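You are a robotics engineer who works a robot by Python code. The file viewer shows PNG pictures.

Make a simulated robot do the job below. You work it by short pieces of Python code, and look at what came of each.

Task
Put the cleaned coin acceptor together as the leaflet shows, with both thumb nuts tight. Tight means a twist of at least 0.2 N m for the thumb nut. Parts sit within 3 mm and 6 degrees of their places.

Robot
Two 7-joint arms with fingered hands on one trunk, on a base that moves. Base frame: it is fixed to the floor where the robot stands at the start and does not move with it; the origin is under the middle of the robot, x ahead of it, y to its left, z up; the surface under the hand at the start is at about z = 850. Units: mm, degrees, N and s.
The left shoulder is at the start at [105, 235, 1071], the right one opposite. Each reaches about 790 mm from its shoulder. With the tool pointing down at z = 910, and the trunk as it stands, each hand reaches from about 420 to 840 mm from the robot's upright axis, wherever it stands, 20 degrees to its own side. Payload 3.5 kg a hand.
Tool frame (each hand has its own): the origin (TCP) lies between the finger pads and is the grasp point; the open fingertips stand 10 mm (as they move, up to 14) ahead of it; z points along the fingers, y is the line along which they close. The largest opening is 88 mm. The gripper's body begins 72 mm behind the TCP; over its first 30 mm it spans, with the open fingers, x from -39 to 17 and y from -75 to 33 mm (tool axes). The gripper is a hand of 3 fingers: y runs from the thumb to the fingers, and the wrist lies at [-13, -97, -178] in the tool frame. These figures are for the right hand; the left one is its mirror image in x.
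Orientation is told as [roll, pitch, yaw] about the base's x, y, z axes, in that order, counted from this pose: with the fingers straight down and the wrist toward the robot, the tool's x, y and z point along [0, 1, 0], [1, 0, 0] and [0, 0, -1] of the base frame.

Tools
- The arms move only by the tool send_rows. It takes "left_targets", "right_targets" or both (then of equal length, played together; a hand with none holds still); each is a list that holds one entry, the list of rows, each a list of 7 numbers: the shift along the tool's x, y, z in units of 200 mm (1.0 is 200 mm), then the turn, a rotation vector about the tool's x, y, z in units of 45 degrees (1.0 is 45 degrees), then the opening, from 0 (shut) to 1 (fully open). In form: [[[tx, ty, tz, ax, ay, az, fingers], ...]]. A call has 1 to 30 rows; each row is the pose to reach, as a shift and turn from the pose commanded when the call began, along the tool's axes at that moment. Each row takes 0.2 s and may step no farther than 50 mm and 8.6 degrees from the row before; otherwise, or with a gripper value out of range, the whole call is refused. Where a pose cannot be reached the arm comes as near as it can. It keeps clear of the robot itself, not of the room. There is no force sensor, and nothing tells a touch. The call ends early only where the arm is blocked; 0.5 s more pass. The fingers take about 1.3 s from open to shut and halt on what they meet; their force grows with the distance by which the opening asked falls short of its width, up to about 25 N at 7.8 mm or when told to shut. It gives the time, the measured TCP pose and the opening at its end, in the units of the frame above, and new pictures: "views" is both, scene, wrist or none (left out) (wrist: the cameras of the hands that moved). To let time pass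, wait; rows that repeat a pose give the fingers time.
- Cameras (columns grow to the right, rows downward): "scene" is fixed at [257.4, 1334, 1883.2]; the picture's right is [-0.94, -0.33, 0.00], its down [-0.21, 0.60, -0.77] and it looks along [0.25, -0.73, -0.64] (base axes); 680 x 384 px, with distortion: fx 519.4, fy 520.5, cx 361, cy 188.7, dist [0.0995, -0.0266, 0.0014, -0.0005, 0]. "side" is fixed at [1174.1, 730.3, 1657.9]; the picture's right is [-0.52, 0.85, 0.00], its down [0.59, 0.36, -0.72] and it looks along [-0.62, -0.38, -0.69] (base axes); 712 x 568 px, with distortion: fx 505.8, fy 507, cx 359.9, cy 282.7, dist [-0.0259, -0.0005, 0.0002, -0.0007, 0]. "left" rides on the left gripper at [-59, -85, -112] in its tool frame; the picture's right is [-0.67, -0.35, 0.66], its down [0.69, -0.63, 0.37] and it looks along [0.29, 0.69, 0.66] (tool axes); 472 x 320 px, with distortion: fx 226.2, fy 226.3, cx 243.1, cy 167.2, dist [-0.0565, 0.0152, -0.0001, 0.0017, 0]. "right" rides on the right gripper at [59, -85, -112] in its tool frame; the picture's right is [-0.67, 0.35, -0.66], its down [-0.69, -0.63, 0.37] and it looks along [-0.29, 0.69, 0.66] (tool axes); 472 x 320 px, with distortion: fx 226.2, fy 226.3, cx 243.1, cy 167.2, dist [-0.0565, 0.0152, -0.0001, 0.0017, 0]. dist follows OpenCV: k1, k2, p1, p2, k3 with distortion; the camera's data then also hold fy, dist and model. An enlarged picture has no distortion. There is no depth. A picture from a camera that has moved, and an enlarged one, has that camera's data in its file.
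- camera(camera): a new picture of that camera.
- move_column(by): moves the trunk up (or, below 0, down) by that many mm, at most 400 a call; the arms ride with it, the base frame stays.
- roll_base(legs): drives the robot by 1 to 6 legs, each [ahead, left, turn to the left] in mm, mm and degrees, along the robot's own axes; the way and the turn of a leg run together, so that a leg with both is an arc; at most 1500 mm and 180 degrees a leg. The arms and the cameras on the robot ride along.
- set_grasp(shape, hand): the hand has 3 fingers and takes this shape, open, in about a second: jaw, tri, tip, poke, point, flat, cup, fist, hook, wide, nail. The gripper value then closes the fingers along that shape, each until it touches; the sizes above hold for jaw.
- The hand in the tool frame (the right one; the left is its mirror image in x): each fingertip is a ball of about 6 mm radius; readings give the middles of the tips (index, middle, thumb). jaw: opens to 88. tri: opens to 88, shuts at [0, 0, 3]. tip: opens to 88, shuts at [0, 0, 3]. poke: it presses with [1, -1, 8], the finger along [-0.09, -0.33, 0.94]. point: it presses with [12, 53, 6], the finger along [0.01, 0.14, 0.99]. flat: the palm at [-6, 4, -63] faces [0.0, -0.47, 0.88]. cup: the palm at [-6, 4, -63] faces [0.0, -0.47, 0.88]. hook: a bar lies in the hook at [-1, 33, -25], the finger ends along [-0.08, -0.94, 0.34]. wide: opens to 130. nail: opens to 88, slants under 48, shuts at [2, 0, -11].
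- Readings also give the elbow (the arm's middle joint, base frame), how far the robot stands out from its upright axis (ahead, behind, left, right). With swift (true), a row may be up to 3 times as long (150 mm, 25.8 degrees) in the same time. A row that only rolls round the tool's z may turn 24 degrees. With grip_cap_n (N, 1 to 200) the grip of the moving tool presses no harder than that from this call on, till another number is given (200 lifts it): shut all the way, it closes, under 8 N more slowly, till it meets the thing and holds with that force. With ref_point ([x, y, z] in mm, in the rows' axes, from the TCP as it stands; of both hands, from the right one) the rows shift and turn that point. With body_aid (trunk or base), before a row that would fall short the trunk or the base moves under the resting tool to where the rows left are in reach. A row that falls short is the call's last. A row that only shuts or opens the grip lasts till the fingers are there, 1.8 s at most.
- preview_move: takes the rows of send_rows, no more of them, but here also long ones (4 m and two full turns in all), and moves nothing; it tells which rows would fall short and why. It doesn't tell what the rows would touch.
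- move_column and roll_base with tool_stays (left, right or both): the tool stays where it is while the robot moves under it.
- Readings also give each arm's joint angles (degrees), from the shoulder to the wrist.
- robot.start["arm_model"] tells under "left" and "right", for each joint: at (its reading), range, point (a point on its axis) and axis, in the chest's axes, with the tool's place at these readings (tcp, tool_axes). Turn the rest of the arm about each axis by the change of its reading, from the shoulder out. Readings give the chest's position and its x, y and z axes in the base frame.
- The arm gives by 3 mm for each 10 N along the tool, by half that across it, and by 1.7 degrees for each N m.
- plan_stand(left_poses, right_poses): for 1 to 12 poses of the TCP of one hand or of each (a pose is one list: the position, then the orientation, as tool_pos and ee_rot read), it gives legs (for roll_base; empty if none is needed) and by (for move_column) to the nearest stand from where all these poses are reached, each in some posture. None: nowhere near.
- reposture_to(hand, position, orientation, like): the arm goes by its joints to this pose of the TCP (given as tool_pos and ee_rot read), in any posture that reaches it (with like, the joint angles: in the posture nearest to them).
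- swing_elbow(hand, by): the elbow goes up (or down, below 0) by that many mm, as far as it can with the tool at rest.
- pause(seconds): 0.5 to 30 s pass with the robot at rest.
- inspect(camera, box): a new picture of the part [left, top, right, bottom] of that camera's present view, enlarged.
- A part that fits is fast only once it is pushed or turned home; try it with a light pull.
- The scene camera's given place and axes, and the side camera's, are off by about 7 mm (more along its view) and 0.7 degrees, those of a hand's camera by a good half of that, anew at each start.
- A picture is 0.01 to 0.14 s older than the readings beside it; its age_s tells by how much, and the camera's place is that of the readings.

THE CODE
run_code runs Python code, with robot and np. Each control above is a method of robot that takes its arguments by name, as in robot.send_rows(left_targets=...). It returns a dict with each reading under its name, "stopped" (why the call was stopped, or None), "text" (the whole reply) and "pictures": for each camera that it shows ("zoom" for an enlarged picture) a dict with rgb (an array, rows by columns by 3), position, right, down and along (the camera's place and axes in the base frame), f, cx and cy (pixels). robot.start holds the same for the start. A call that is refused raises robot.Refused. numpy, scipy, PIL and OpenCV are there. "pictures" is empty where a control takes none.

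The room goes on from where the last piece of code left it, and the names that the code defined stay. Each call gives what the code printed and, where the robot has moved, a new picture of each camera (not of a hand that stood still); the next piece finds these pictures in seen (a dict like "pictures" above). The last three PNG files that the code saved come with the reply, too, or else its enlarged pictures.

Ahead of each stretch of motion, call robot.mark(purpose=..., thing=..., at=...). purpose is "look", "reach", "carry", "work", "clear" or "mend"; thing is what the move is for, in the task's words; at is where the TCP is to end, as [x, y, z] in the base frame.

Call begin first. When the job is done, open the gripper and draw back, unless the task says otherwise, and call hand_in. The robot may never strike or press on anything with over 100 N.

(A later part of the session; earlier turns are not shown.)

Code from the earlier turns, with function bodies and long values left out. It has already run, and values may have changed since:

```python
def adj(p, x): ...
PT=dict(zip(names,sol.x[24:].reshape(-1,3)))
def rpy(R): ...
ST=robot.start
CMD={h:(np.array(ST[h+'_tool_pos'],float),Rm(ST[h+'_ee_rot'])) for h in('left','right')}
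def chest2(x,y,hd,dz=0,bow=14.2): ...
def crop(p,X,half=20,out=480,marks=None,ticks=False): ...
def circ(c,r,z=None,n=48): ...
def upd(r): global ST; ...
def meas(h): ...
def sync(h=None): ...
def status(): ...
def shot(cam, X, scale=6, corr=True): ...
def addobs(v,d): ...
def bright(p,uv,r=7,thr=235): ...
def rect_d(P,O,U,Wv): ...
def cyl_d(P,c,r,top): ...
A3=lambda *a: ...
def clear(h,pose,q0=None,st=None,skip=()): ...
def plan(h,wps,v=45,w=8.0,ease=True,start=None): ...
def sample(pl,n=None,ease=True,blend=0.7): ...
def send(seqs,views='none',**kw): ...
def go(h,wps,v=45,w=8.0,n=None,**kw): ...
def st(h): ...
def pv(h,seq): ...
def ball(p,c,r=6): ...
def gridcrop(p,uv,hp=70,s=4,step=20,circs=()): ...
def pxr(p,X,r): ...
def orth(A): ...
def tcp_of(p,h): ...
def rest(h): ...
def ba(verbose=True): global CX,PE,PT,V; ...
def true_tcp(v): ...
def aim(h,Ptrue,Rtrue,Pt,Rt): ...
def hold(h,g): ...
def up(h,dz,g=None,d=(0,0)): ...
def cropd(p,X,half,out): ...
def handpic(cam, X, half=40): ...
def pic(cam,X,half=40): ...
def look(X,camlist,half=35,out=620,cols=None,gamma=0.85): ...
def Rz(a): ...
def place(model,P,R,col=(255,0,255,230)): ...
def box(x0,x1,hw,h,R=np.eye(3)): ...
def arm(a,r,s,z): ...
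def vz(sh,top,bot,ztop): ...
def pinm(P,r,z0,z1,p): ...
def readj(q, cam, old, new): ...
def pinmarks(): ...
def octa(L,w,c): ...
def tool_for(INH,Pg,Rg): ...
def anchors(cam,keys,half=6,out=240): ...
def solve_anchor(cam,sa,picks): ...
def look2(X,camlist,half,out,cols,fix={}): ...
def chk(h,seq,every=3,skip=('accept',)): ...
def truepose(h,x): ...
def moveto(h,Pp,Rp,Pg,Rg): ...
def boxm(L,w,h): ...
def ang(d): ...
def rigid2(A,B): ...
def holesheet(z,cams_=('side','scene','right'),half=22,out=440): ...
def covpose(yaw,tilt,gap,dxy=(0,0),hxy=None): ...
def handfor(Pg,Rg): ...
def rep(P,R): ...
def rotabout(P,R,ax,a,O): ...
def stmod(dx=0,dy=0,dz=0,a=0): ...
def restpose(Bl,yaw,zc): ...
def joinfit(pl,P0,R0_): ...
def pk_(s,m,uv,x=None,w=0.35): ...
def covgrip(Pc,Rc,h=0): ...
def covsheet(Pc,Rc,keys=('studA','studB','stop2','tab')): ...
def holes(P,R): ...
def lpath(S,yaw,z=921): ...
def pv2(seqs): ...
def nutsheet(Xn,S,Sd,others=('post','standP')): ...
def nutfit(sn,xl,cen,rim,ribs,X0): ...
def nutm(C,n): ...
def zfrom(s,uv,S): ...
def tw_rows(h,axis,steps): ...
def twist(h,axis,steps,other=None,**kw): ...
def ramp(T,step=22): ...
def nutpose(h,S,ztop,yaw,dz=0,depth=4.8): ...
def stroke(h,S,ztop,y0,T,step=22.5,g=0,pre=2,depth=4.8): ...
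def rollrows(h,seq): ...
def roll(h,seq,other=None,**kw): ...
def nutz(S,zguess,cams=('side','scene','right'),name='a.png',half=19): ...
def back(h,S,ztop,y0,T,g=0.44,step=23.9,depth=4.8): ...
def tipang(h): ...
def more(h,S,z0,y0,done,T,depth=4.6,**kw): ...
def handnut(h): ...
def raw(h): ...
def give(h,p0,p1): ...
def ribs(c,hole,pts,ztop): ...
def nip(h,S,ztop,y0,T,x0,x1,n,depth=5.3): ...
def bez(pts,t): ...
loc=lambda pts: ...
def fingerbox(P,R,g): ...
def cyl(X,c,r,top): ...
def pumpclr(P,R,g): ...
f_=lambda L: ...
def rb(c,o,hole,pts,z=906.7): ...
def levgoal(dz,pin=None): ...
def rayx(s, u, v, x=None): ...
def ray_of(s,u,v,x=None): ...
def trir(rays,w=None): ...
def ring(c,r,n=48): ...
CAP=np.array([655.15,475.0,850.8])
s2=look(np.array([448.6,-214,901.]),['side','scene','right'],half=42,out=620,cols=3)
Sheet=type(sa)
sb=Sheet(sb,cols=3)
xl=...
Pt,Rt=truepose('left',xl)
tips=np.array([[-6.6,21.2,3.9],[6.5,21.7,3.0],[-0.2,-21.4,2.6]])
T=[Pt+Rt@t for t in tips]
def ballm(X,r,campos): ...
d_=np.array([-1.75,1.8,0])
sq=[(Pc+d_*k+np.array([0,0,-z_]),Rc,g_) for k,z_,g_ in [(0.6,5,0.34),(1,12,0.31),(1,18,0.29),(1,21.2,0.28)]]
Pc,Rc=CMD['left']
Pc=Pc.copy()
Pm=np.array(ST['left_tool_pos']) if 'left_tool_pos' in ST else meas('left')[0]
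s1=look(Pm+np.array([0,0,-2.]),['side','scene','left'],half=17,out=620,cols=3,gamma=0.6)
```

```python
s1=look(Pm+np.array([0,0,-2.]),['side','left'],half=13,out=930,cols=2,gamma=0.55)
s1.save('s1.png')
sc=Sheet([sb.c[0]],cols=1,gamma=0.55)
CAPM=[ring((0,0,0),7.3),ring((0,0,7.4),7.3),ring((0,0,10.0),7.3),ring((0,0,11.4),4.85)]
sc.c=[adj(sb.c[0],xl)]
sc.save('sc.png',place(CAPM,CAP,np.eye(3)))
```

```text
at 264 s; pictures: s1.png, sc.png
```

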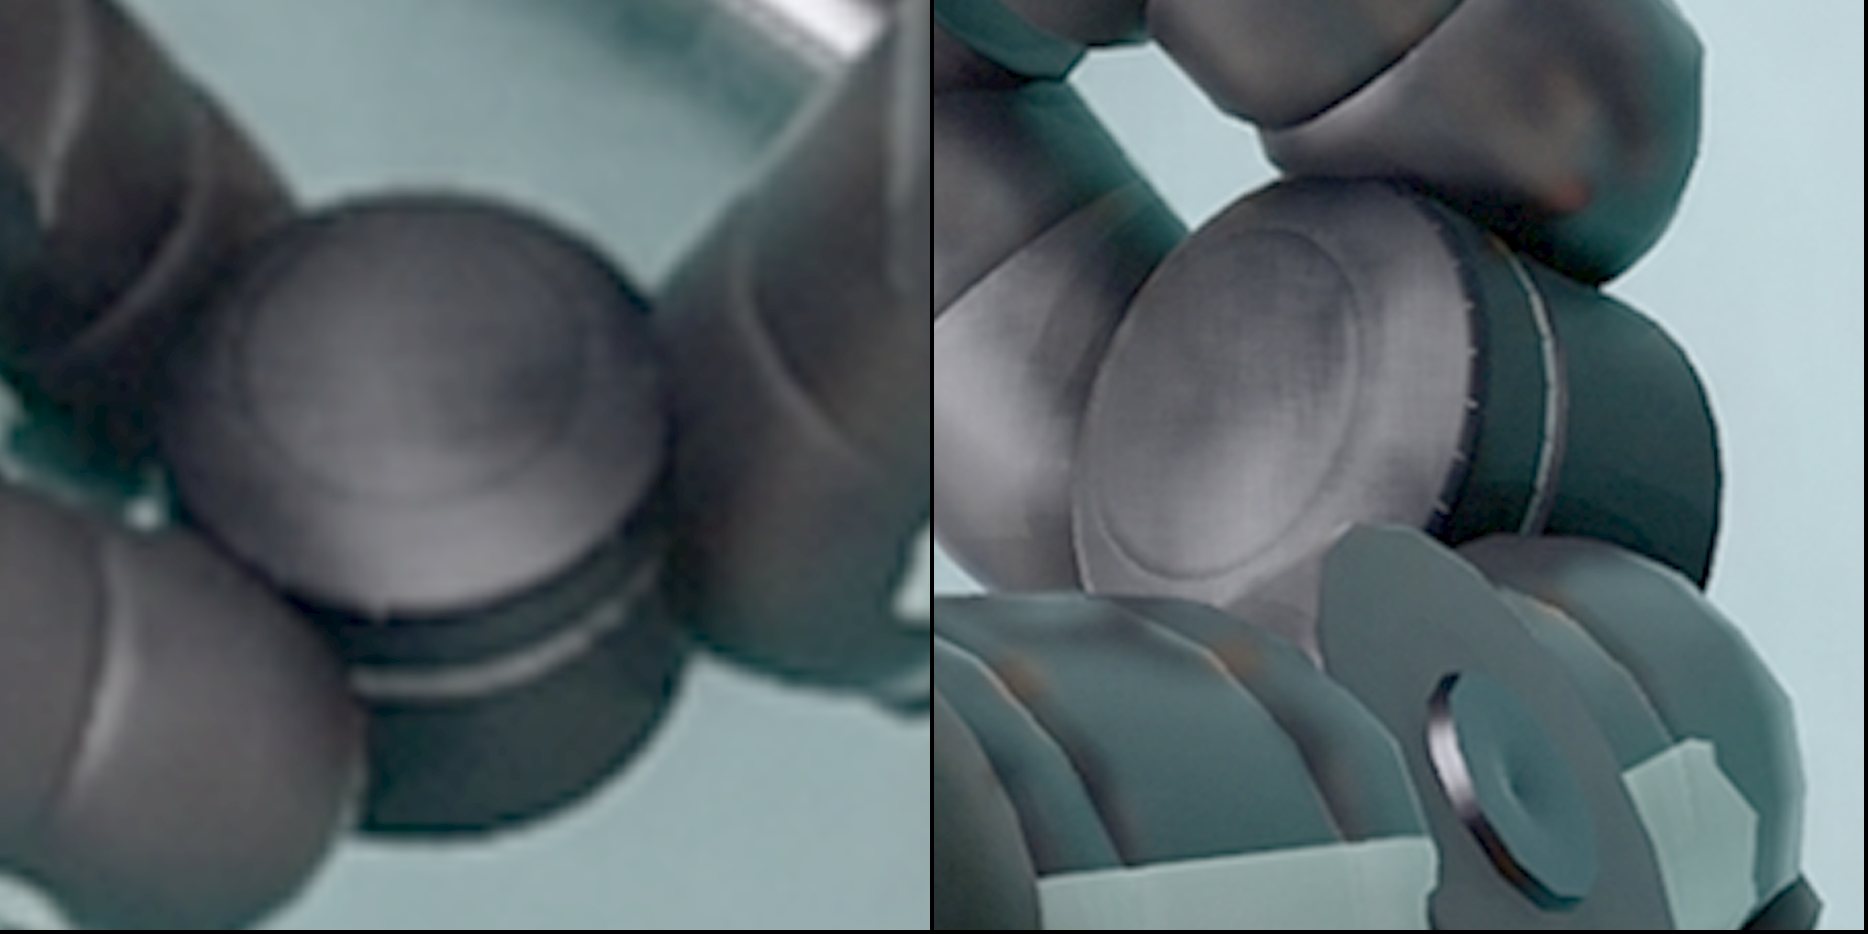

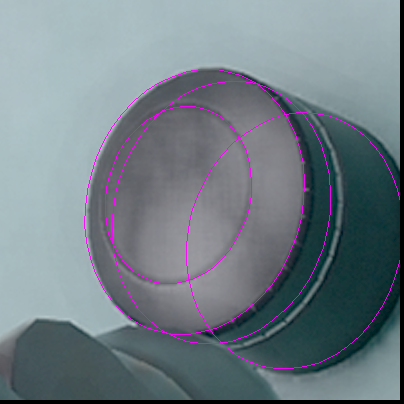

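```python
from scipy.optimize import least_squares
from scipy.spatial.transform import Rotation as Rot_
def projc(c,X):
    d=np.atleast_2d(X)-np.array(c['position']); zz=d@np.array(c['along'])
    return np.stack([c['cx']+c['f']*(d@np.array(c['right']))/zz, c['cy']+c['f']*(d@np.array(c['down']))/zz],1), zz.mean()/c['f']
def ringres(c,uv,Pb,Rb,rz):
    pts=Pb+ring((0,0,rz[1]),rz[0],720)@Rb.T
    p,s_=projc(c,pts); j=np.argmin(((p-uv)**2).sum(1)); cen=projc(c,Pb+Rb@np.array([0,0,rz[1]]))[0][0]
    t=p[(j+1)%719]-p[j-1]; n_=np.array([t[1],-t[0]])/np.linalg.norm(t)
    if n_@(p[j]-cen)<0:n_=-n_
    return float(n_@(np.array(uv)-p[j]))*s_
def pks(s,d,x=None,off=(0,0)):
    o=[]
    for k,l in d.items():
        for u,v in l:
            c,uv=s.at(u,v); o.append((adj(c,x) if x is not None else c,np.array(uv,float)+off,k))
    return o
tab=pks(sc,{'in':[(186,103),(251,180),(163,284),(103,208)],'rim':[(306,190),(275,293),(295,131),(212,333)],'gr':[(341,200),(310,117),(300,305),(236,347)],'bot':[(300,374),(394,160),(370,345)]})
def f_(p):
    D={'in':(4.85,p[2]),'rim':(7.15,p[3]),'gr':(7.25,p[4]),'bot':(7.25,0)}
    return [ringres(c,uv,CAP+[p[0],p[1],0],np.eye(3),D[k]) for c,uv,k in tab]+[p[0]*.3,p[1]*.3]
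o=least_squares(f_,[0,0,11.4,10,7],diff_step=None,x_scale=1,method='lm',jac='2-point');print(o.x.round(2),np.round(o.fun,2))
DIM={'in':(4.85,o.x[2]),'rim':(7.15,o.x[3]),'gr':(7.25,o.x[4]),'bot':(7.25,0)}
CAPM=[ring((0,0,v[1]),v[0]) for v in DIM.values()]
def capfit(groups,Pi):
    # groups: list of pick lists; every group but the first gets its own small offset
    n=len(groups)
    def f2(p):
        Rb=Rot_.from_rotvec([p[3]*.01,p[4]*.01,0]).as_matrix(); res=[]
        for i,gp in enumerate(groups):
            of=p[5+3*i:8+3*i]
            res+=[ringres(c,uv,Pi+p[:3]+of,Rb,DIM[k])/0.12 for c,uv,k in gp]+list(of/0.6)
        return res
    o=least_squares(f2,np.zeros(5+3*n)+1e-3,diff_step=None)
    Rb=Rot_.from_rotvec([o.x[3]*.01,o.x[4]*.01,0]).as_matrix()
    print('bottom',(Pi+o.x[:3]).round(2),'axis',Rb[:,2].round(3),'tilt',np.degrees(np.arccos(Rb[2,2])).round(1),'offs',o.x[5:].round(2),'rms',np.sqrt(np.mean(np.square(o.fun))).round(2))
    return Pi+o.x[:3],Rb
gl=pks(s1,{'in':[(1273,229),(1358,335),(1195,578),(1095,480),(1310,505)],'rim':[(1472,352),(1468,305),(1472,403),(1460,457),(1443,508),(1440,226)],'gr':[(1552,385),(1520,265),(1540,490),(1527,530)],'bot':[(1722,480),(1708,580),(1680,355),(1705,405)]})
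gs=pks(s1,{'in':[(240,360),(590,345),(400,500),(540,450)],'rim':[(380,612),(285,585),(665,400),(430,195),(560,570)],'gr':[(420,686),(540,660),(610,615),(360,680)],'bot':[(430,838),(560,808),(650,735),(685,665)]})
Pb,Rb=capfit([gl,gs],Pm+[0,0,-9.]); capfit([gl],Pm+[0,0,-9.]); capfit([gs],Pm+[0,0,-9.])
s1.save('s1.png',place(CAPM,Pb,Rb))
print(Pm, CMD['left'][0], CMD['left'][1].T@Rb[:,2])
```

```text
[-0.85  0.36 12.76 10.67  7.78] [ 0.14  0.04 -0.02 -0.02 -0.14  0.17 -0.07  0.04  0.08 -0.02 -0.09  0.05
 -0.02  0.04  0.08 -0.25  0.11]
bottom [653.78 476.1  890.45] axis [ 0.041 -0.051  0.998] tilt 3.8 offs [-0.24  0.36  0.07  0.24 -0.36 -0.07] rms 0.95
bottom [652.62 477.   891.91] axis [ 0.026 -0.059  0.998] tilt 3.7 offs [-0.  0. -0.] rms 0.77
bottom [651.61 474.71 887.25] axis [ 0.064 -0.052  0.997] tilt 4.7 offs [-0.  0. -0.] rms 0.9
[652.9 476.1 899.1] [654.45805019 474.97706875 898.31175857] [ 0.0044861   0.06572867 -0.99782745]
at 264 s; pictures: s1.png
```

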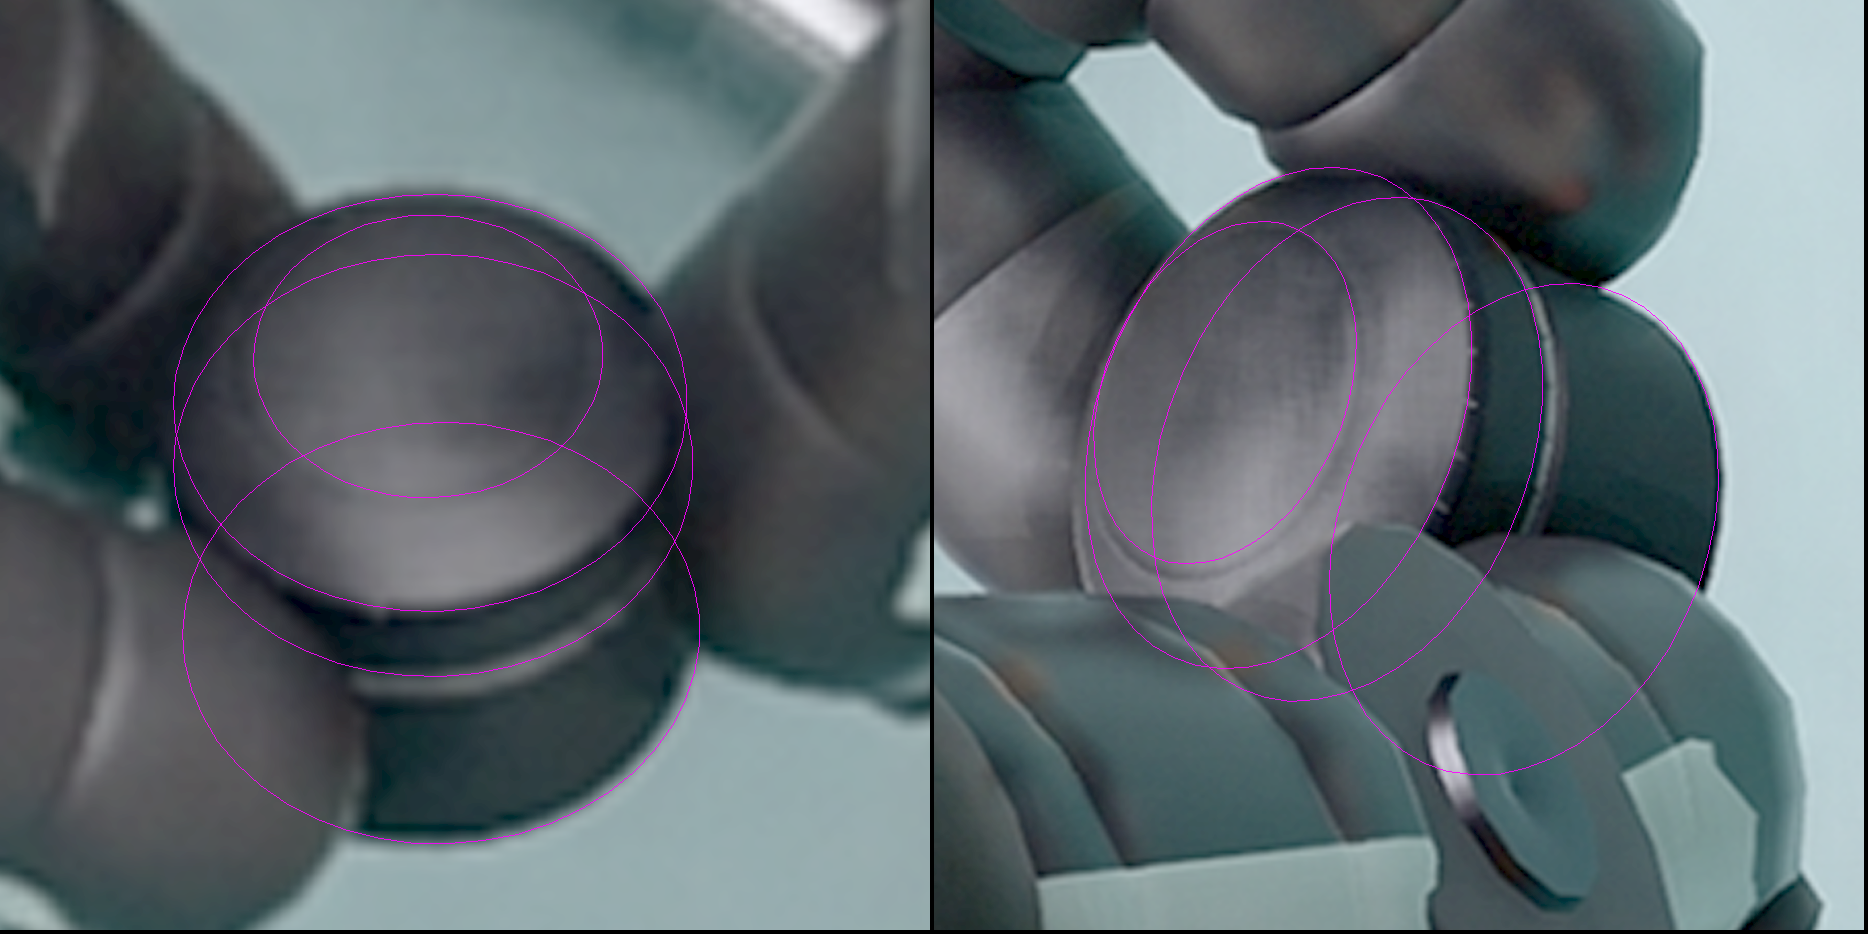

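```python
Pc,Rc=CMD['left']; Pc=Pc.copy()
POST=np.array([445.9,-232.15,909.6])
Rd=Rot_.from_euler('z',3,degrees=True).as_matrix()@Rb.T
Rn=Rd@Rc; Pn=POST+[0,0,4.0]+Rd@(Pc-Pb)+np.array([0.8,-0.6,0])
e_=rpy(Rn); print(Pn,e_)
wps=[([Pc[0],Pc[1]-2,945,0,0,-55],0.0),([638,440,980,0,0,-55],0.0),([570,240,990,e_[0]*.3,e_[1]*.3,-55],0.0),([475,-140,975,e_[0]*.9,e_[1]*.9,-53],0.0),([Pn[0],Pn[1]+3,955,*e_],0.0),([*Pn,*e_],0.0)]
sq=sample(plan('left',wps,v=40,w=8))
print(len(sq),min(pumpclr(P_,R_,0.15) for P_,R_,g_ in sq)); chk('left',sq)
print([P_.round(0).tolist() for P_,_,_ in sq[-6:]])
if pv2({'left':sq}):
    r=send({'left':sq})
status()
s1=look(POST+[0,0,6.],['side','scene','left','right'],half=22,out=900,cols=2,gamma=0.65)
s1.save('s1.png')
```

```text
[ 447.08601851 -233.44960997  921.52852821] [  0.25759232  -3.76869247 -52.00847478]
23 22
worst (22, 'pump', 'h4', [654.0, 474.0, 918.0]) end q [69.0, 14.0, -53.0, 90.0, 59.0, -92.0, 71.0] elb [399.0, 138.0, 1023.0]
[[481.0, -116.0, 976.0], [471.0, -153.0, 972.0], [460.0, -190.0, 964.0], [450.0, -221.0, 952.0], [447.0, -232.0, 933.0], [447.0, -233.0, 922.0]]
23 23 every row is in reach
t 268.8 stopped None base [4.1, 46.9, -19.9] chest [16.0, 38.7, 1153.4]
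left [444.8, -235.8, 921.6] [0.4, -3.7, -52.2] gap 9.3 tri tips [[-6.7, 6.6, 3.0], [8.9, 8.7, 2.0], [-0.4, -12.0, 2.1]] q [69.3, 13.6, -53.2, 90.9, 59.1, -93.5, 72.6] elb [401.5, 138.5, 1024.0]
right [404.9, -382.8, 971.1] [0.2, -0.3, 55.2] gap 40.0 tri tips [[7.9, 26.1, 2.7], [-7.2, 25.2, 3.6], [0.3, -26.8, 2.1]] q [103.1, 77.1, -108.2, 90.6, -49.0, 55.5, 96.8] elb [87.0, -475.8, 1249.4]
at 269 s; pictures: scene, left, side, s1.png
```

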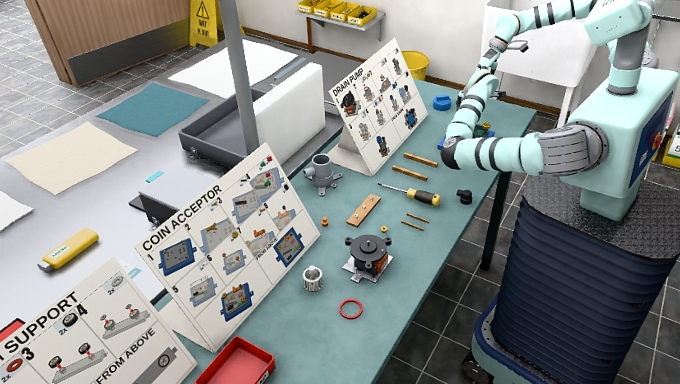

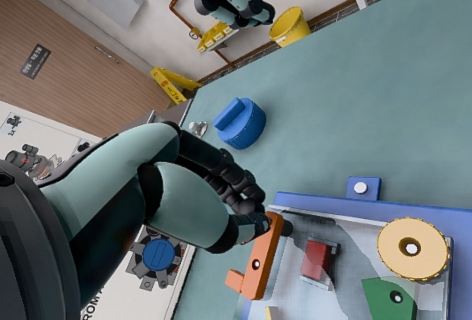

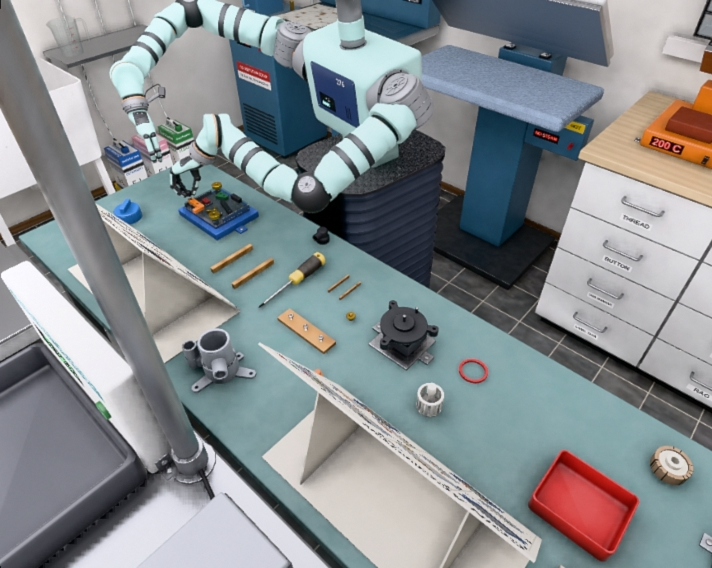

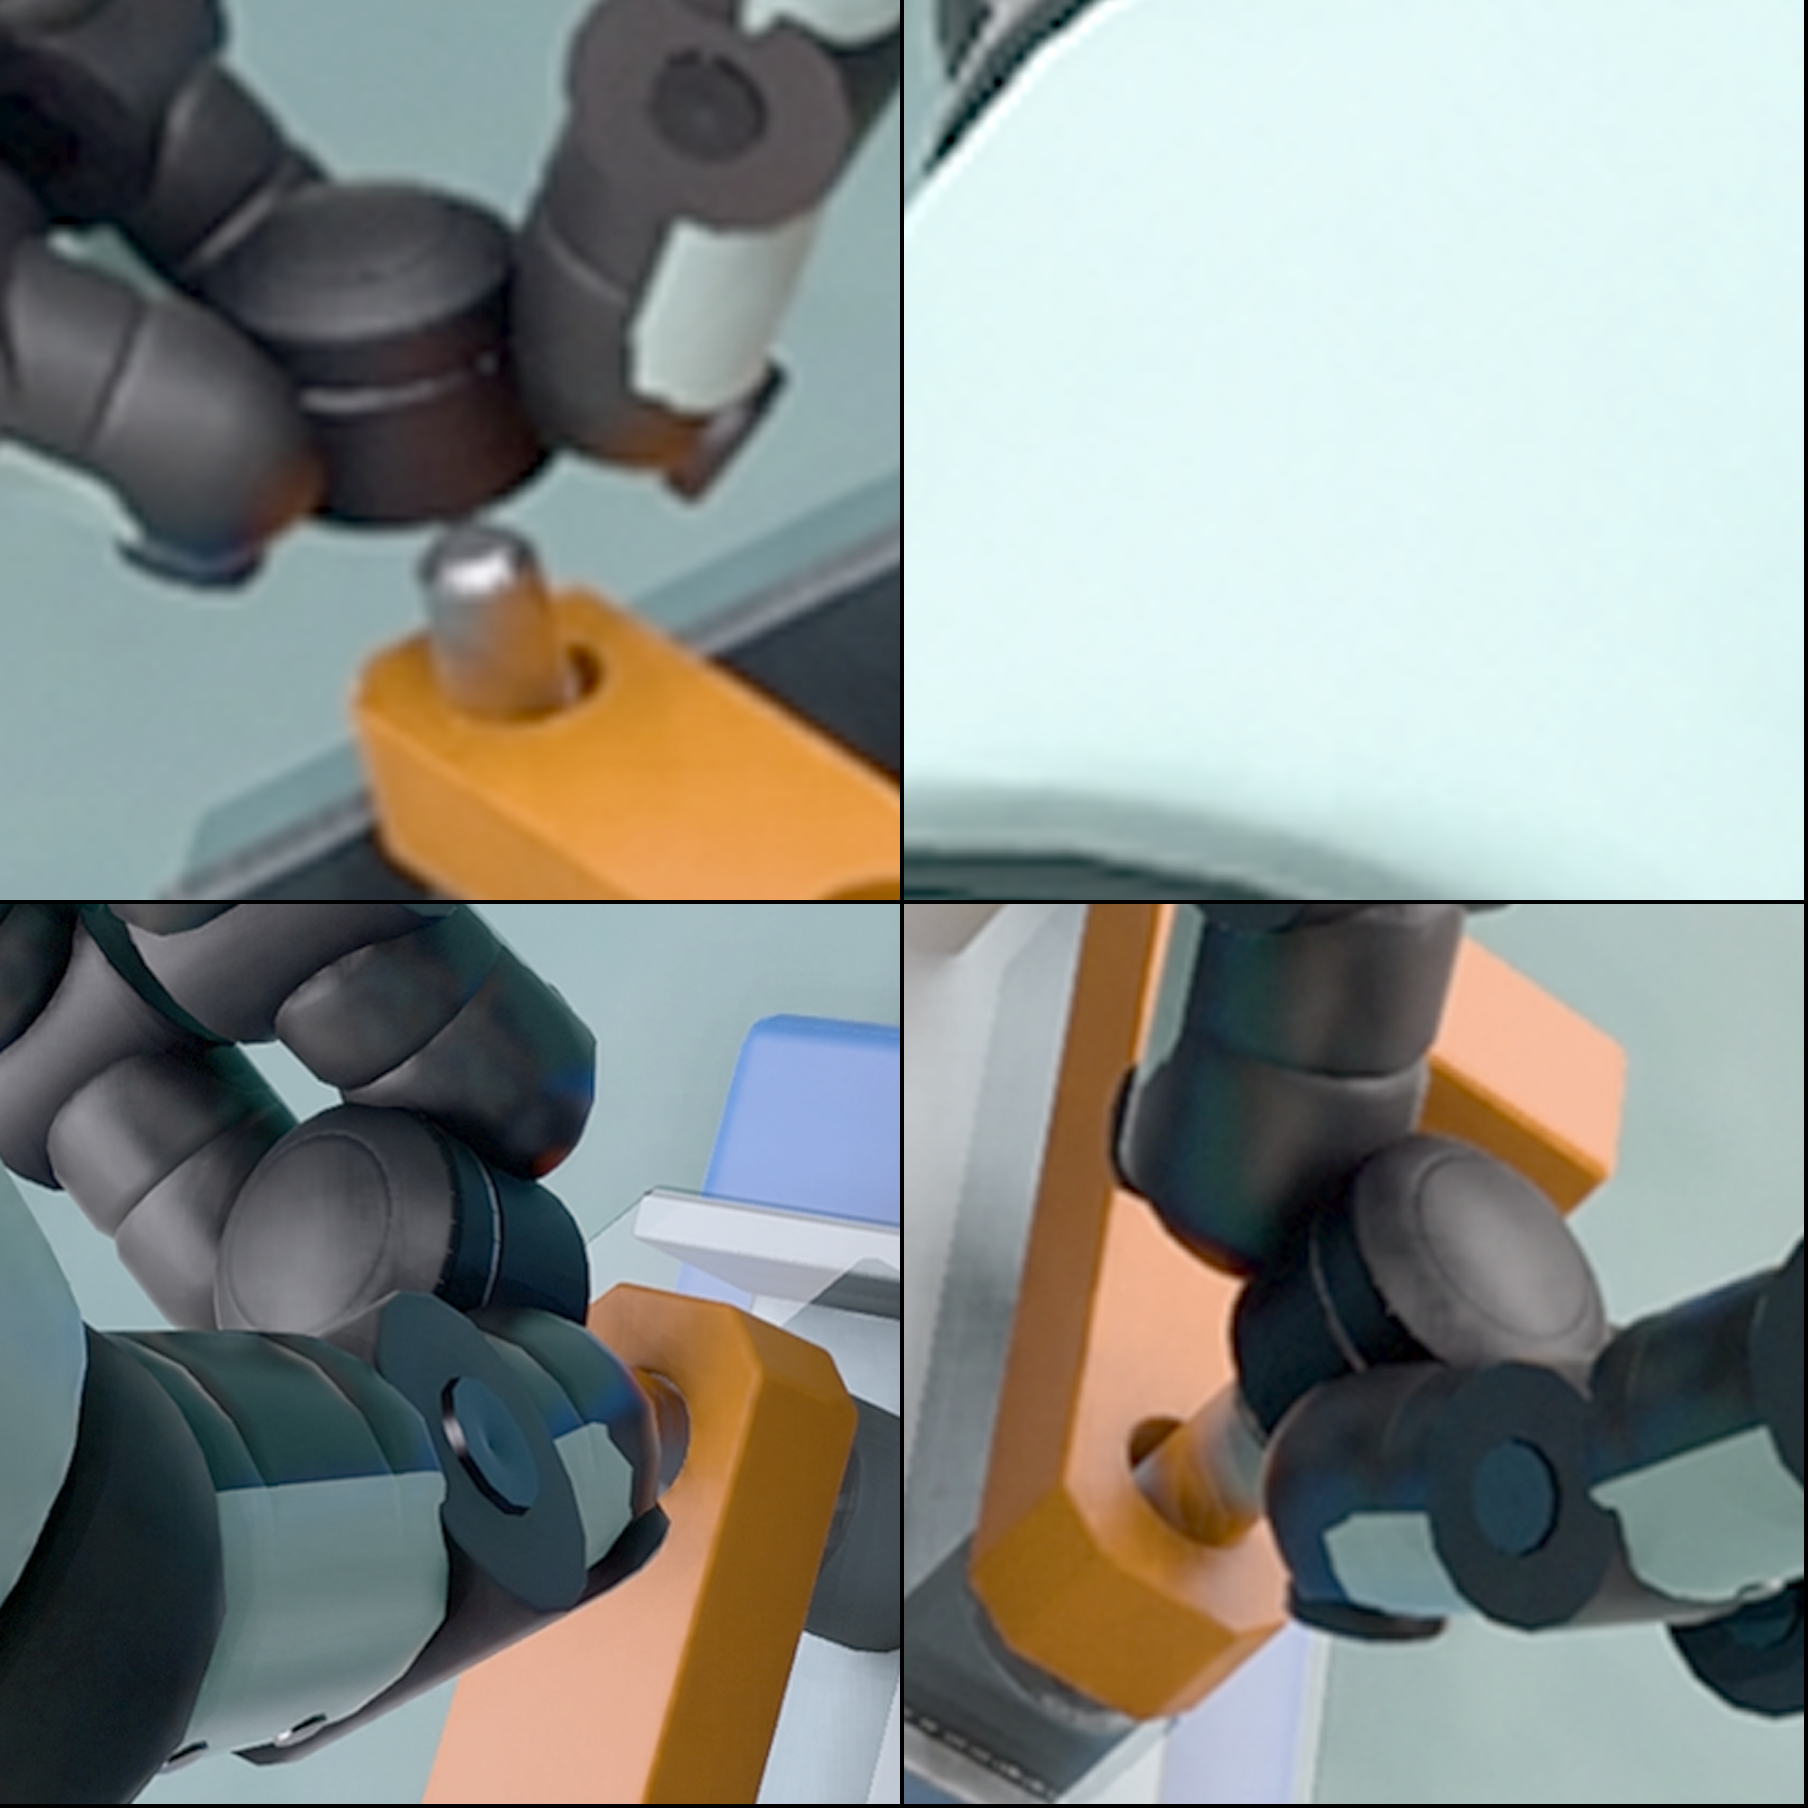

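```python
offs=np.array([3,12])/22*(620/84); offc=np.array([-12,22])/22*(620/84)
Xpost,e=trir([ray_of(s2,211+offs[0],206+offs[1]),ray_of(s2,989+offc[0],187+offc[1])]); print('post',Xpost.round(2),e)
Xl2,e=trir([ray_of(s2,356+offs[0],338+offs[1]),ray_of(s2,901+offc[0],343+offc[1])]); print('lv2',Xl2.round(2),e)
Xl1,e=trir([ray_of(s2,228+offs[0],251+offs[1]),ray_of(s2,986+offc[0],240+offc[1])]); print('lv1',Xl1.round(2),e)
PT['L2']=Xl2; PT['L1']=Xl1
cr=anchors('left',['L2','nutB','wp2','L1'],half=9,out=400)+anchors('right',['L1','nutB','pivot','wp2'],half=9,out=400)+anchors('side',['post','L2','nutB','nutA'],half=9,out=400)
sb=Sheet(cr,cols=4,gamma=0.8); sb.save('sb.png')
s1=look(POST+[0.5,-2.5,8.],['side','left','right'],half=13,out=620,cols=3,gamma=0.55)
s1.save('s1.png')
```

```text
post [ 446.09 -231.97  909.3 ] [0.13, 0.13]
lv2 [ 451.31 -202.48  901.24] [0.21, 0.21]
lv1 [ 445.42 -231.8   901.38] [0.42, 0.42]
at 269 s; pictures: sb.png, s1.png
```

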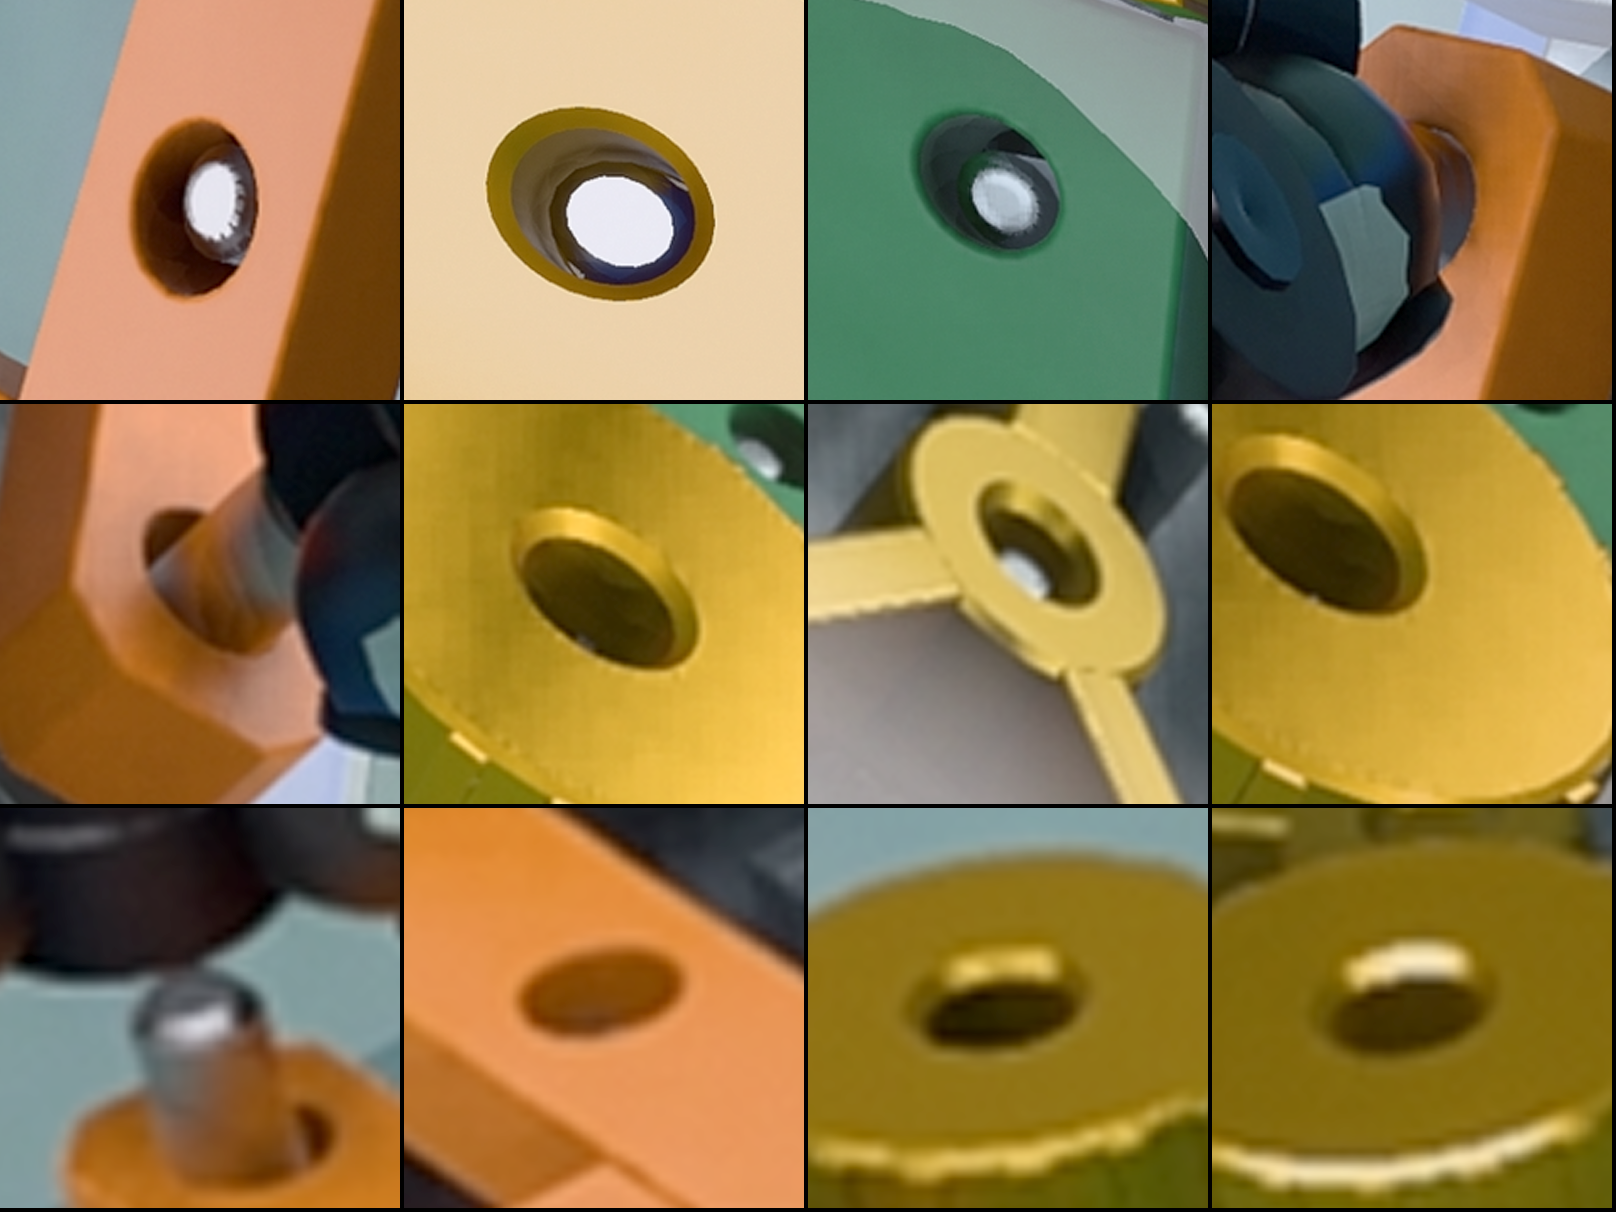

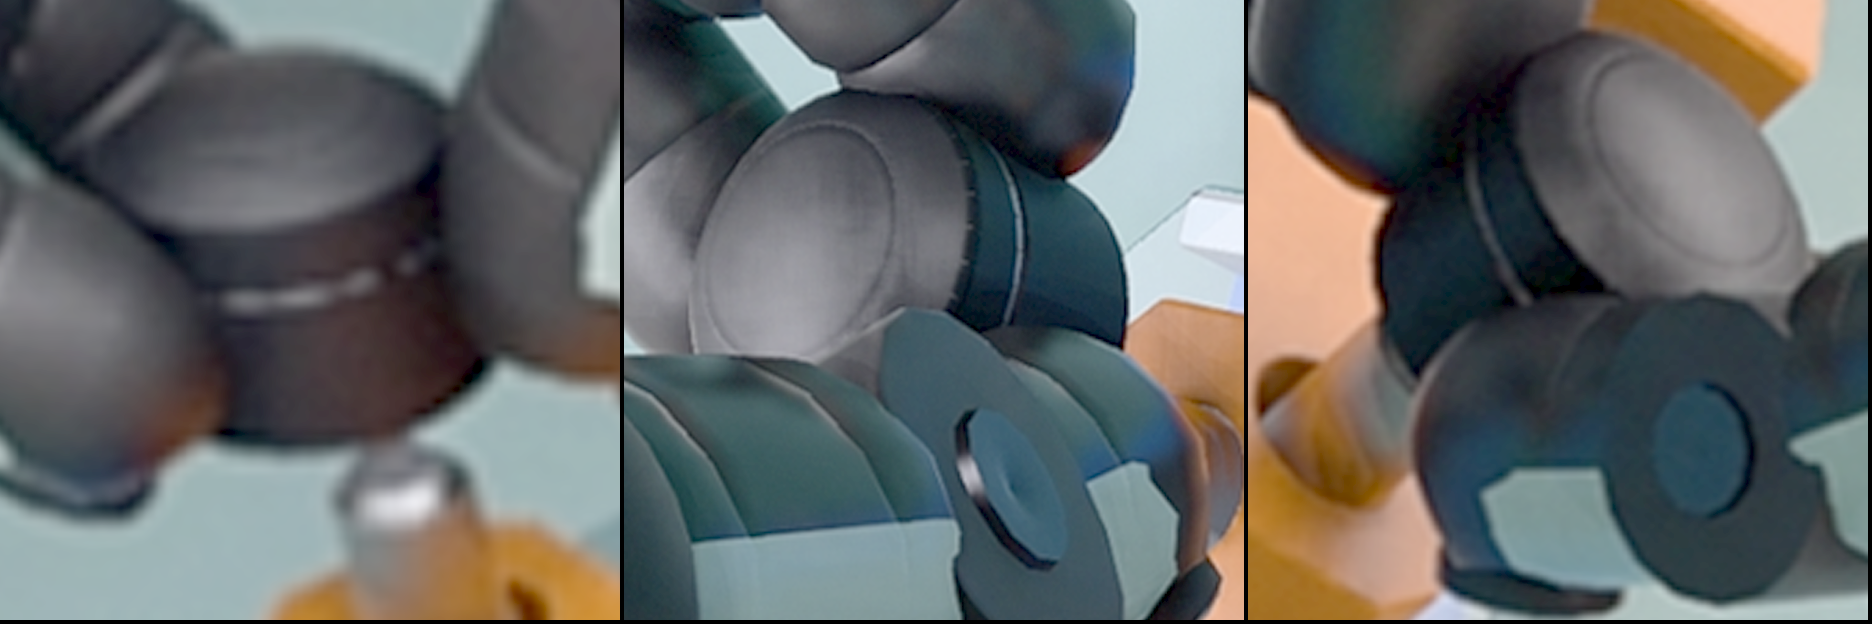

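```python
xl=solve_anchor('left',sb,{'L2':(195,207),'nutB':(600,203),'wp2':(1004,198)})
xr=solve_anchor('right',sb,{'L1':(205,581),'nutB':(605,588),'pivot':(1022,575)})
gl=pks(s1,{'in':[(835,126),(894,195),(708,290),(765,352),(860,295),(745,180)],'rim':[(972,205),(968,175),(970,262),(958,300),(950,128)],'gr':[(1021,235),(1003,160),(1014,295),(1007,320)],'bot':[(1127,290),(1122,345),(1095,205),(1118,245)]},xl)
gr=pks(s1,{'in':[(1625,55),(1587,105),(1750,265),(1789,225),(1630,195),(1690,247)],'rim':[(1520,120),(1560,205),(1590,258),(1535,65)],'gr':[(1470,170),(1497,250),(1525,298),(1474,120)],'bot':[(1376,255),(1390,335),(1415,375),(1385,210)]},xr)
gs=pks(s1,{'rim':[(220,236),(330,218),(410,178),(150,222),(300,48)],'gr':[(260,298),(350,285),(410,262)],'bot':[(290,450),(230,443),(430,415),(480,378)]},None,np.array([3,12])*23.8/22)
Pb,Rb=capfit([gl,gr,gs],POST+[1,-2,4.])
for g_ in (gl,gr,gs): capfit([g_],POST+[1,-2,4.])
capfit([gl,gr],POST+[1,-2,4.]);capfit([gl,gs],POST+[1,-2,4.]);capfit([gs,gr],POST+[1,-2,4.])
s4=Sheet([s1.c[0],adj(s1.c[1],xl),adj(s1.c[2],xr)],cols=3,gamma=0.55)
postm=[ring((0,0,0),2.0),ring((0,0,-1),3.0),ring((0,0,-8.2),3.0)]
s4.save('s4.png',place(CAPM,Pb,Rb)+place(postm,POST,np.eye(3),(0,255,0,230)))
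```

```text
left anchor [-0.09 -0.2   0.03] [0.02 0.15 0.1 ] res [0.03, -0.05, -0.03, -0.07, 0.0, 0.12]
right anchor [ 0.94 -0.23  0.09] [-0.23 -0.25 -0.04] res [0.09, 0.04, 0.06, -0.09, -0.15, 0.04]
bottom [ 446.32 -235.27  913.95] axis [-0.045  0.004  0.999] tilt 2.6 offs [ 0.23 -0.09 -0.56 -0.1   0.14  0.52 -0.12 -0.05  0.03] rms 1.6
bottom [ 446.47 -234.81  913.57] axis [-0.054 -0.043  0.998] tilt 4.0 offs [ 0. -0. -0.] rms 0.9
bottom [ 444.93 -236.72  916.12] axis [-0.048 -0.013  0.999] tilt 2.8 offs [-0. -0. -0.] rms 1.81
bottom [ 434.36 -250.64  902.52] axis [-0.009  0.031  0.999] tilt 1.8 offs [-0.  0.  0.] rms 1.05
bottom [ 446.14 -234.9   914.33] axis [-0.052 -0.031  0.998] tilt 3.5 offs [ 0.05  0.08 -0.47 -0.05 -0.08  0.47] rms 1.48
bottom [ 446.49 -235.66  913.52] axis [-0.054  0.016  0.998] tilt 3.2 offs [ 0.35  0.06 -0.31 -0.35 -0.06  0.31] rms 1.41
bottom [ 446.05 -235.41  914.25] axis [-0.027  0.025  0.999] tilt 2.1 offs [ 0.01 -0.02 -0.12 -0.01  0.02  0.12] rms 1.67
at 269 s; pictures: s4.png
```

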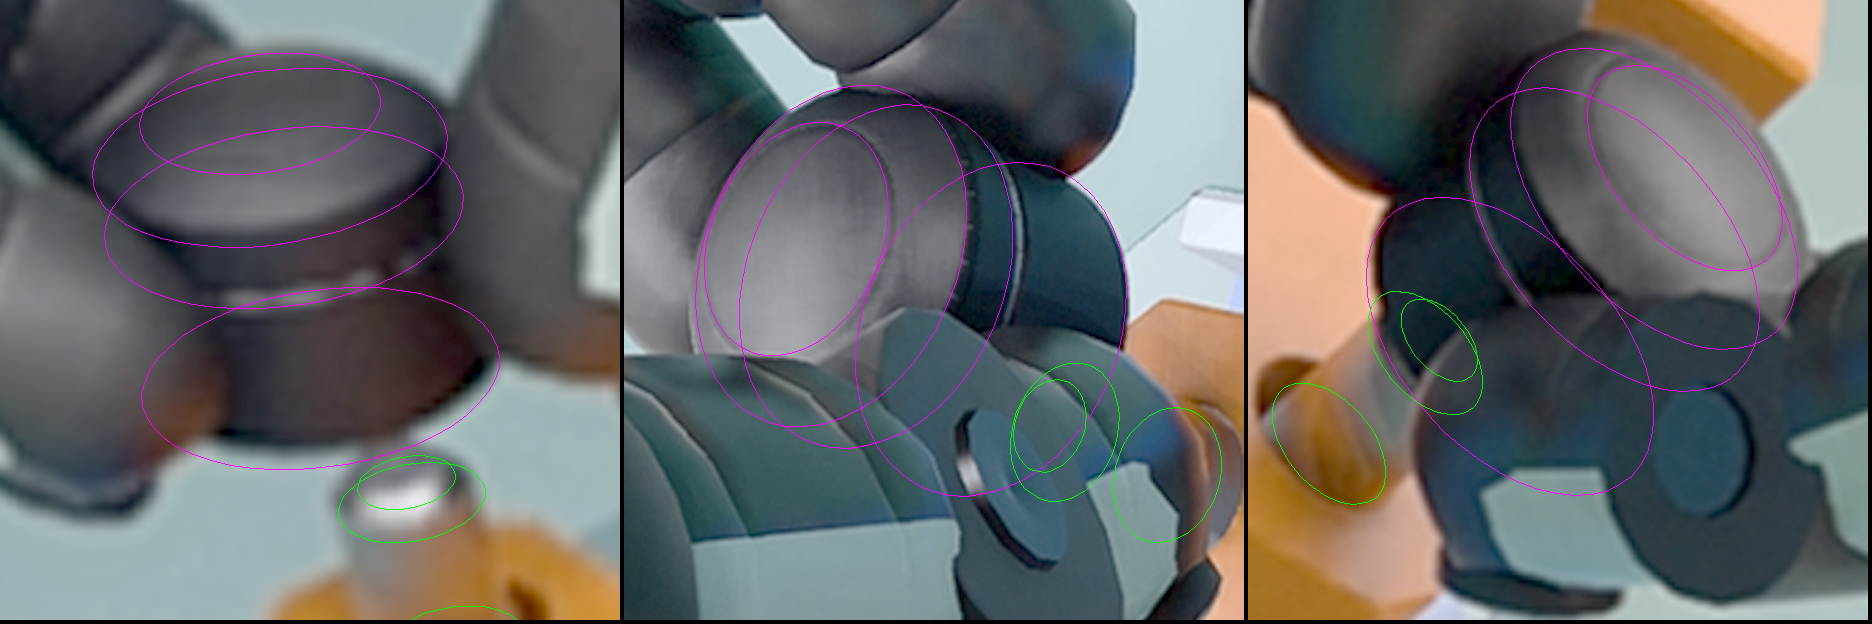

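```python
Pc,Rc=CMD['left']; Pc=Pc.copy()
Pb=np.array([446.3,-235.2,914.0]); Rb=Rot_.from_rotvec([0.005,-0.04,0]).as_matrix()
Rd=Rb.T; Rn=Rd@Rc; Pn=np.array([446.0,-232.1,911.3])+Rd@(Pc-Pb)
print(Pn-Pc,rpy(Rn))
Rh=Rot_.from_rotvec(Rot_.from_matrix(Rd).as_rotvec()*0.6).as_matrix()@Rc
r=send({'left':[(Pc+(Pn-Pc)*[0.6,0.6,0.35],Rh,0.0),(Pn,Rn,0.0)]})
status()
cr=anchors('left',['L2','nutB','wp2'],half=9,out=400)+anchors('right',['L1','nutB','pivot'],half=9,out=400)
sb=Sheet(cr,cols=3,gamma=0.8); sb.save('sb.png')
s1=look(POST+[0,0,4.],['side','left','right'],half=14,out=620,cols=3,gamma=0.55)
s1.save('s1.png')
```

```text
[ 2.55831020e-04  3.13753198e+00 -2.74629791e+00] [ -1.72681821  -2.58172176 -51.8985425 ]
t 270.2 stopped None base [4.1, 46.9, -19.9] chest [16.0, 38.7, 1153.4]
left [446.0, -230.7, 919.2] [-1.6, -2.5, -52.1] gap 7.7 tri tips [[-6.7, 6.6, 3.0], [8.8, 9.1, 3.8], [1.0, -10.1, 1.7]] q [68.6, 14.5, -52.3, 90.9, 61.2, -92.8, 71.7] elb [400.6, 144.6, 1024.1]
right [404.9, -382.9, 971.0] [0.2, -0.3, 55.2] gap 40.0 tri tips [[7.9, 26.1, 2.7], [-7.2, 25.2, 3.6], [0.3, -26.8, 2.1]] q [103.0, 77.1, -108.2, 90.5, -49.0, 55.5, 96.8] elb [87.0, -475.8, 1249.4]
at 270 s; pictures: scene, left, side, sb.png, s1.png
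```

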